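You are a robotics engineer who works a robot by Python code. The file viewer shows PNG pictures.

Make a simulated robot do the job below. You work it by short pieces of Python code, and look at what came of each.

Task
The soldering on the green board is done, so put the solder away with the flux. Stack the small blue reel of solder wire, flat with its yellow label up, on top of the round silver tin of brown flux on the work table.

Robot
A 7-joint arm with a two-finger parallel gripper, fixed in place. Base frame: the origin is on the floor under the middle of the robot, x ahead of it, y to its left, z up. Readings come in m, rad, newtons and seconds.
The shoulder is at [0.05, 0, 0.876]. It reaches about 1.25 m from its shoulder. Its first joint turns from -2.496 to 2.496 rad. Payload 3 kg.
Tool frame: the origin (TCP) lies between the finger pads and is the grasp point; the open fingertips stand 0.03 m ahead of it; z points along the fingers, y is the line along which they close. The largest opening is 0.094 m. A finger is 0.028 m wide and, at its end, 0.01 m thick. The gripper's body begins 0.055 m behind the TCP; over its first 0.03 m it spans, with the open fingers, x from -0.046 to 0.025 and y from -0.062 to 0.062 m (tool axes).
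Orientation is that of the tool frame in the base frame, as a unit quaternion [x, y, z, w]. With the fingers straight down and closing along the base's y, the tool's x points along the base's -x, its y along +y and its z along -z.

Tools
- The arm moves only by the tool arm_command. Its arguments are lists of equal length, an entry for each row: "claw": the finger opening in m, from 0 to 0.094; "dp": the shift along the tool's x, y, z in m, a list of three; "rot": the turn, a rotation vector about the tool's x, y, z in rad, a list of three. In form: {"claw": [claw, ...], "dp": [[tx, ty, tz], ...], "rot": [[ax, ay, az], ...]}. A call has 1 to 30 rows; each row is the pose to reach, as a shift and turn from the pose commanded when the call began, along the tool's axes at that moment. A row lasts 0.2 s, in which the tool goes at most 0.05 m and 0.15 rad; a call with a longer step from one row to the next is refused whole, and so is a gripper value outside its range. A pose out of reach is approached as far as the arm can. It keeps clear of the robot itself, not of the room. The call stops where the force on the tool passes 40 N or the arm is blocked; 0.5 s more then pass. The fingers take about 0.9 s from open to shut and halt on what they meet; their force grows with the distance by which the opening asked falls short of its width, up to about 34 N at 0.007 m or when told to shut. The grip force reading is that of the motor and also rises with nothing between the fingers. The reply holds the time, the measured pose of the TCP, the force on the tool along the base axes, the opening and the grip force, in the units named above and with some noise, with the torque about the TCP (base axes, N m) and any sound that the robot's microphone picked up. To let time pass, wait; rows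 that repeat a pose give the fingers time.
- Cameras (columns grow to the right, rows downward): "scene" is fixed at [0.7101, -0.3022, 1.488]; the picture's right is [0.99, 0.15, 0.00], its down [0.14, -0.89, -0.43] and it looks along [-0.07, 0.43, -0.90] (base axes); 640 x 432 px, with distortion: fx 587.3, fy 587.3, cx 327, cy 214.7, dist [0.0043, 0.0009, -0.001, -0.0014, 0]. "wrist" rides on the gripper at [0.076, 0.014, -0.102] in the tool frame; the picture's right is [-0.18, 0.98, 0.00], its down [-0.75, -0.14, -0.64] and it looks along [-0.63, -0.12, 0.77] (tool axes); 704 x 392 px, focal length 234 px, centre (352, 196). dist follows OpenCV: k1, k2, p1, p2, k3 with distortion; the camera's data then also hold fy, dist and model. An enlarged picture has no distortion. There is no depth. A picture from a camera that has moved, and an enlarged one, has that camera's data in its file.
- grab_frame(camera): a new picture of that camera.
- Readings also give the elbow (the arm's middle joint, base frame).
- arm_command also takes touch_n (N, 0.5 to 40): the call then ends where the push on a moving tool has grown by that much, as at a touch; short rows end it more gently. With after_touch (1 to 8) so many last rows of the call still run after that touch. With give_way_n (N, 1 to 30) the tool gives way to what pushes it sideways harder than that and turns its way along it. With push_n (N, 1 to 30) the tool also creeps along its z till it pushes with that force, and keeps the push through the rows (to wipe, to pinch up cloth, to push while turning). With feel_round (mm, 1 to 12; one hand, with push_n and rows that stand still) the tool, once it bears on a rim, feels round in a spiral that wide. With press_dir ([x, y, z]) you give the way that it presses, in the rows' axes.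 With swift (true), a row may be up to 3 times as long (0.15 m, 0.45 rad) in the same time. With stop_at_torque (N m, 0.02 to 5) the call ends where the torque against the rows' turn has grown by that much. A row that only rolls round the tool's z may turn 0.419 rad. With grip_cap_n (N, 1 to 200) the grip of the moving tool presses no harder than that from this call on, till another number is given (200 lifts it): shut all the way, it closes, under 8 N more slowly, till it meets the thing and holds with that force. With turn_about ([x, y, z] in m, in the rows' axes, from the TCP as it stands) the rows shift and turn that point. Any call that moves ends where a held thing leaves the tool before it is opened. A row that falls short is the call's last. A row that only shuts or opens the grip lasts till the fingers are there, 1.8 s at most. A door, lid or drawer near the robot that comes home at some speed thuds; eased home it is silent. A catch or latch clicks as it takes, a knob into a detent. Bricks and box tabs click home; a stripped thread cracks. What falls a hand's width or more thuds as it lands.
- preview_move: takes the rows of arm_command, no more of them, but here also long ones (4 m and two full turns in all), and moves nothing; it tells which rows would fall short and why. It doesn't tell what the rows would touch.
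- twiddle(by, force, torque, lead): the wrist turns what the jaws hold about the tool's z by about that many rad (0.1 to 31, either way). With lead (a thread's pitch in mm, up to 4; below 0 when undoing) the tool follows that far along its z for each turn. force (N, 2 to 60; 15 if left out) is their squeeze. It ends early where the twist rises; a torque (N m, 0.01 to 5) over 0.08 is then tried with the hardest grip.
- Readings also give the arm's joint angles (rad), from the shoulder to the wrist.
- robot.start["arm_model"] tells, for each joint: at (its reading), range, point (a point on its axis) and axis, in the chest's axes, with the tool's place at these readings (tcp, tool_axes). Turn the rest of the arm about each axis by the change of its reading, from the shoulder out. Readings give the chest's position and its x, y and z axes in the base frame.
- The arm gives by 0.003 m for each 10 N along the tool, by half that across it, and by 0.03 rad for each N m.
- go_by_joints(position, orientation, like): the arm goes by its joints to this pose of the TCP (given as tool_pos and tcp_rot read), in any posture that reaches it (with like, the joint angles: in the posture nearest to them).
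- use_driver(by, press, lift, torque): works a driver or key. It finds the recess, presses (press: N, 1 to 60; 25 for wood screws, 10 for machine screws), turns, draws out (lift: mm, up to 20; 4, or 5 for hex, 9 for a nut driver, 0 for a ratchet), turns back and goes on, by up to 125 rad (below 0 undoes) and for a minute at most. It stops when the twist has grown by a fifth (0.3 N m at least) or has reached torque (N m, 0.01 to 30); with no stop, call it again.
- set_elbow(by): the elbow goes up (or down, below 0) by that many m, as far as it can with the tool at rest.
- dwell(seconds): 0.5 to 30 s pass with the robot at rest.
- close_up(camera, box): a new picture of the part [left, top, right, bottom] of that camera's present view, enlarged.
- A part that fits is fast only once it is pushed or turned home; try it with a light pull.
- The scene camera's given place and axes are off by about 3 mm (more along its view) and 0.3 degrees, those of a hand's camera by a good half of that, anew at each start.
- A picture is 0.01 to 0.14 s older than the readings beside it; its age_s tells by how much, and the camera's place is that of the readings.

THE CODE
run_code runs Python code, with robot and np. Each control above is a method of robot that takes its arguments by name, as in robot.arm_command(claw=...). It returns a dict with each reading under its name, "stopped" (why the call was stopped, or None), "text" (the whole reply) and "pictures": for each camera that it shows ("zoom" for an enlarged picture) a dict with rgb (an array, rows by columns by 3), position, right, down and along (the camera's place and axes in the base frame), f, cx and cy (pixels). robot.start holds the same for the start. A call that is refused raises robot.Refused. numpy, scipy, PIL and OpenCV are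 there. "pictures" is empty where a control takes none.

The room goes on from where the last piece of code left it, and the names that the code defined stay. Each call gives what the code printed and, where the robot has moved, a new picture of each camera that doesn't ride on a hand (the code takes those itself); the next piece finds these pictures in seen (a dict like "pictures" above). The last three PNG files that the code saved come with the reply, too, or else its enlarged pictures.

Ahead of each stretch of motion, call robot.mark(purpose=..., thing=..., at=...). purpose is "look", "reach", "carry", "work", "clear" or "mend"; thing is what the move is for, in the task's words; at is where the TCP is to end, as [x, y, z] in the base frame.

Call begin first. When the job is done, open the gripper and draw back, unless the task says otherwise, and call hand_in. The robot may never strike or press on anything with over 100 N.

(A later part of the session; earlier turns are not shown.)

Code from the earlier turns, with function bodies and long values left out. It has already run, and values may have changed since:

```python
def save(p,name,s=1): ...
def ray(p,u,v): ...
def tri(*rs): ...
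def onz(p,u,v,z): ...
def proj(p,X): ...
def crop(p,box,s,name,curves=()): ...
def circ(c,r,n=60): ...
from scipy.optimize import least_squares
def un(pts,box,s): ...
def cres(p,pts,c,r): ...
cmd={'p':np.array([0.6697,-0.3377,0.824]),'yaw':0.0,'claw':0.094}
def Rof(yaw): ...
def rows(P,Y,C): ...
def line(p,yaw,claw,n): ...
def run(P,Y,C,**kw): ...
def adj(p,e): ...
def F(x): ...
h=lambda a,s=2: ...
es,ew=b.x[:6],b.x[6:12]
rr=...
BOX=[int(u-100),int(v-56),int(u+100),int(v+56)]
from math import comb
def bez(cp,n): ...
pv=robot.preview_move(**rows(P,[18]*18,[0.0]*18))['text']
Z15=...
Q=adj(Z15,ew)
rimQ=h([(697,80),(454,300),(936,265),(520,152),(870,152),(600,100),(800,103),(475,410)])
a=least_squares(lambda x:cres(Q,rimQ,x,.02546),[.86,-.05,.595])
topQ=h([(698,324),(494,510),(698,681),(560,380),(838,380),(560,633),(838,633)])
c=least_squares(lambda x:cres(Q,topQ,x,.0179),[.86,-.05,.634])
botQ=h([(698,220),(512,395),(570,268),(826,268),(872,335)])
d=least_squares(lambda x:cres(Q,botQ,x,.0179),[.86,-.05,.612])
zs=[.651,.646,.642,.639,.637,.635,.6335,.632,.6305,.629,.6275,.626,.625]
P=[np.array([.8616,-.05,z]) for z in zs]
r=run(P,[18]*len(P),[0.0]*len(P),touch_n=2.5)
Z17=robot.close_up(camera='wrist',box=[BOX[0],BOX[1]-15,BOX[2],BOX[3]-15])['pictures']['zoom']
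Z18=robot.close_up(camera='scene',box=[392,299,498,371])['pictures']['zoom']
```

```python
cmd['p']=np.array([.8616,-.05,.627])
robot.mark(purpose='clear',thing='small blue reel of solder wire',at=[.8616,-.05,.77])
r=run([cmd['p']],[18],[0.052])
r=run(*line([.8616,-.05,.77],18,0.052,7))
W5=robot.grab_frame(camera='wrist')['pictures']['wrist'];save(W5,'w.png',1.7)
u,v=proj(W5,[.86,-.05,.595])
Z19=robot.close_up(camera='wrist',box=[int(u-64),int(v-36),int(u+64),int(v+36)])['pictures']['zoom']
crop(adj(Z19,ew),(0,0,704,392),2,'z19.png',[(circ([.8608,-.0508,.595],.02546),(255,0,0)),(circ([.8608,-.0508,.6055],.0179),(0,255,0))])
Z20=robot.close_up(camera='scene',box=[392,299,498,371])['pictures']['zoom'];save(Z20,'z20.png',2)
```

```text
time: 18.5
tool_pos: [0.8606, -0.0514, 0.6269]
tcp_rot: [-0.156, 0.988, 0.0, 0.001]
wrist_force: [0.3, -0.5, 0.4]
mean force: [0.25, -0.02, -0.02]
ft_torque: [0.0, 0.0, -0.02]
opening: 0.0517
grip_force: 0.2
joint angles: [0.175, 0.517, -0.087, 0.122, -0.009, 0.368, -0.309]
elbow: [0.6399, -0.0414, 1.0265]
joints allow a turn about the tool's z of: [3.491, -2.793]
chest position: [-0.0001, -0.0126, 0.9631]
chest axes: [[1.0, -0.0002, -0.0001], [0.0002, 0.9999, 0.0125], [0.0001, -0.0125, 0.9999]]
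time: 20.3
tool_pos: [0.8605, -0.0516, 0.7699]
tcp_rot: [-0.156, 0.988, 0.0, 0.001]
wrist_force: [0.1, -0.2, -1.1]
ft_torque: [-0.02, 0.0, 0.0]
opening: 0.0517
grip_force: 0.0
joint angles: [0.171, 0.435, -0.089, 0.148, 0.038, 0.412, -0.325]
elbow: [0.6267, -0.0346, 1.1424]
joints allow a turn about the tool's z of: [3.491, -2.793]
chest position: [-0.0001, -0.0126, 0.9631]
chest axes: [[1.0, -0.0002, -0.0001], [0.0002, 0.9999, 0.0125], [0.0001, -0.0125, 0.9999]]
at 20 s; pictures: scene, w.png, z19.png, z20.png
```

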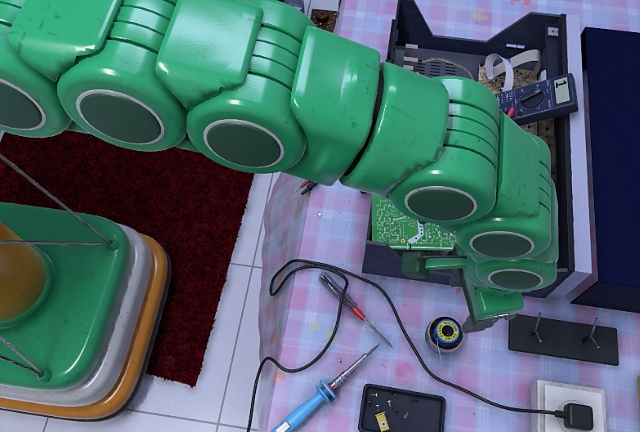

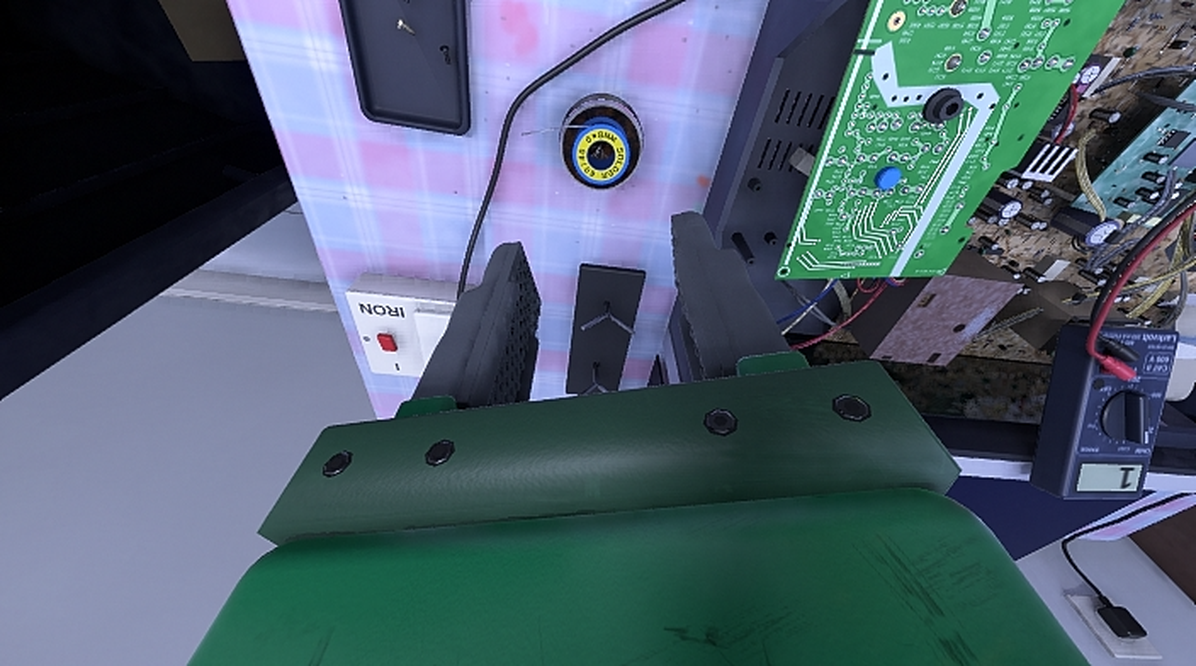

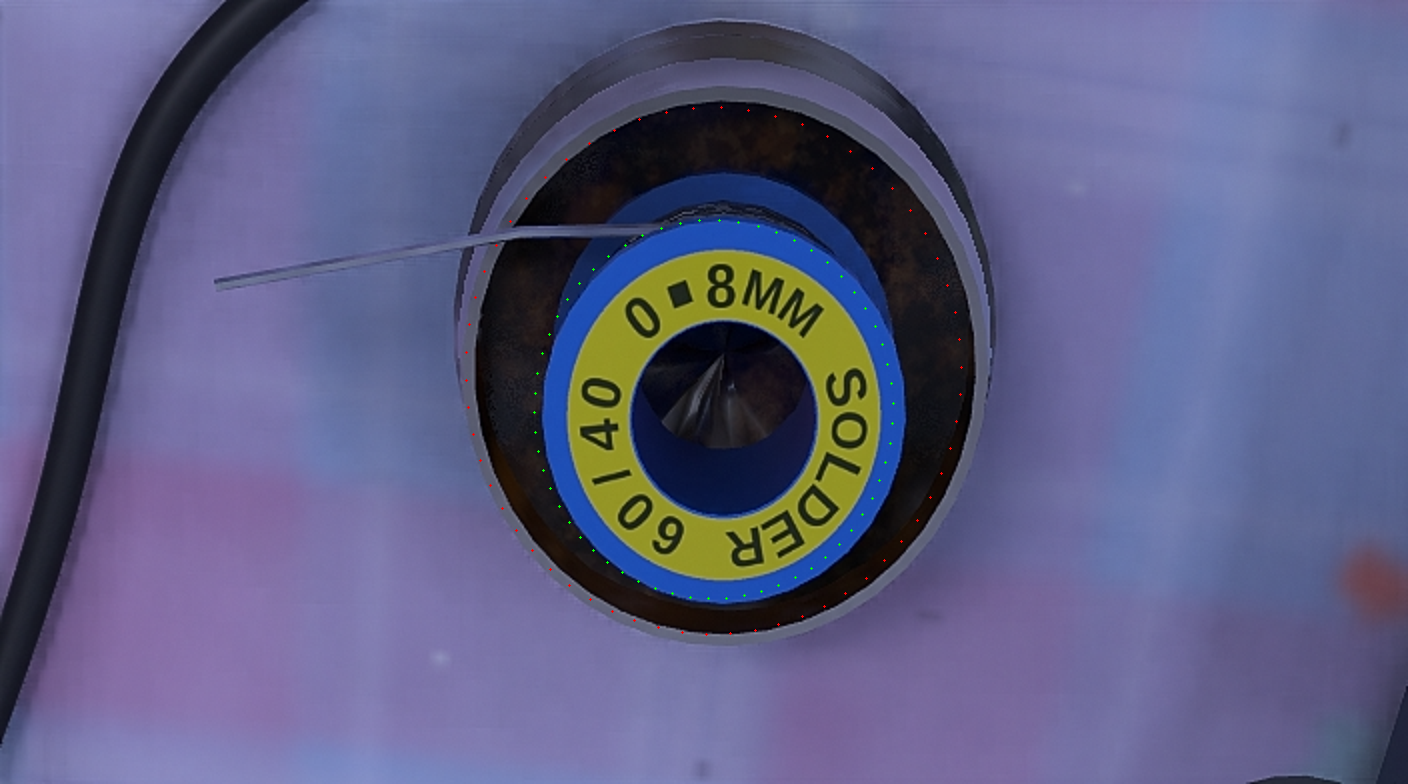

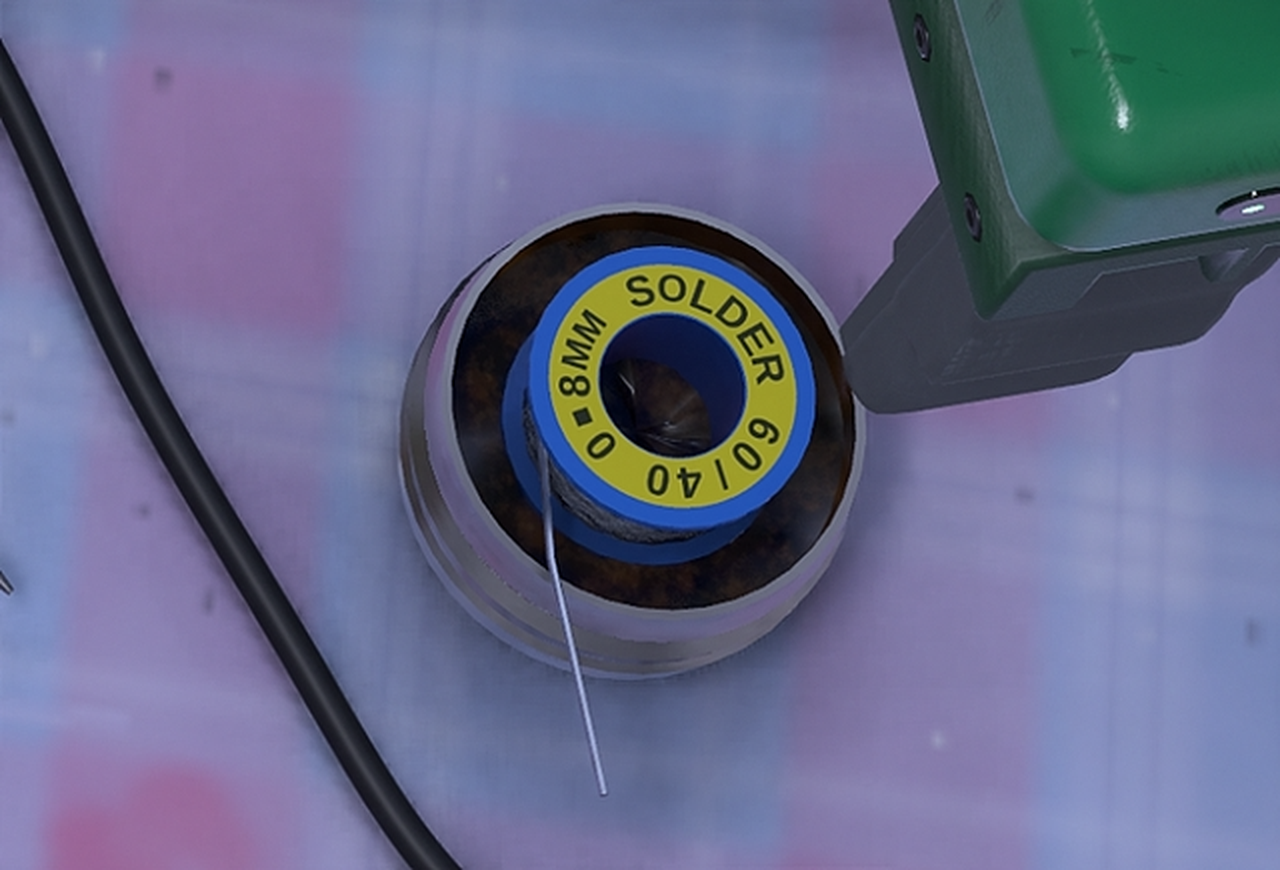

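Request:
hand_in()

```text
Handed in.
```

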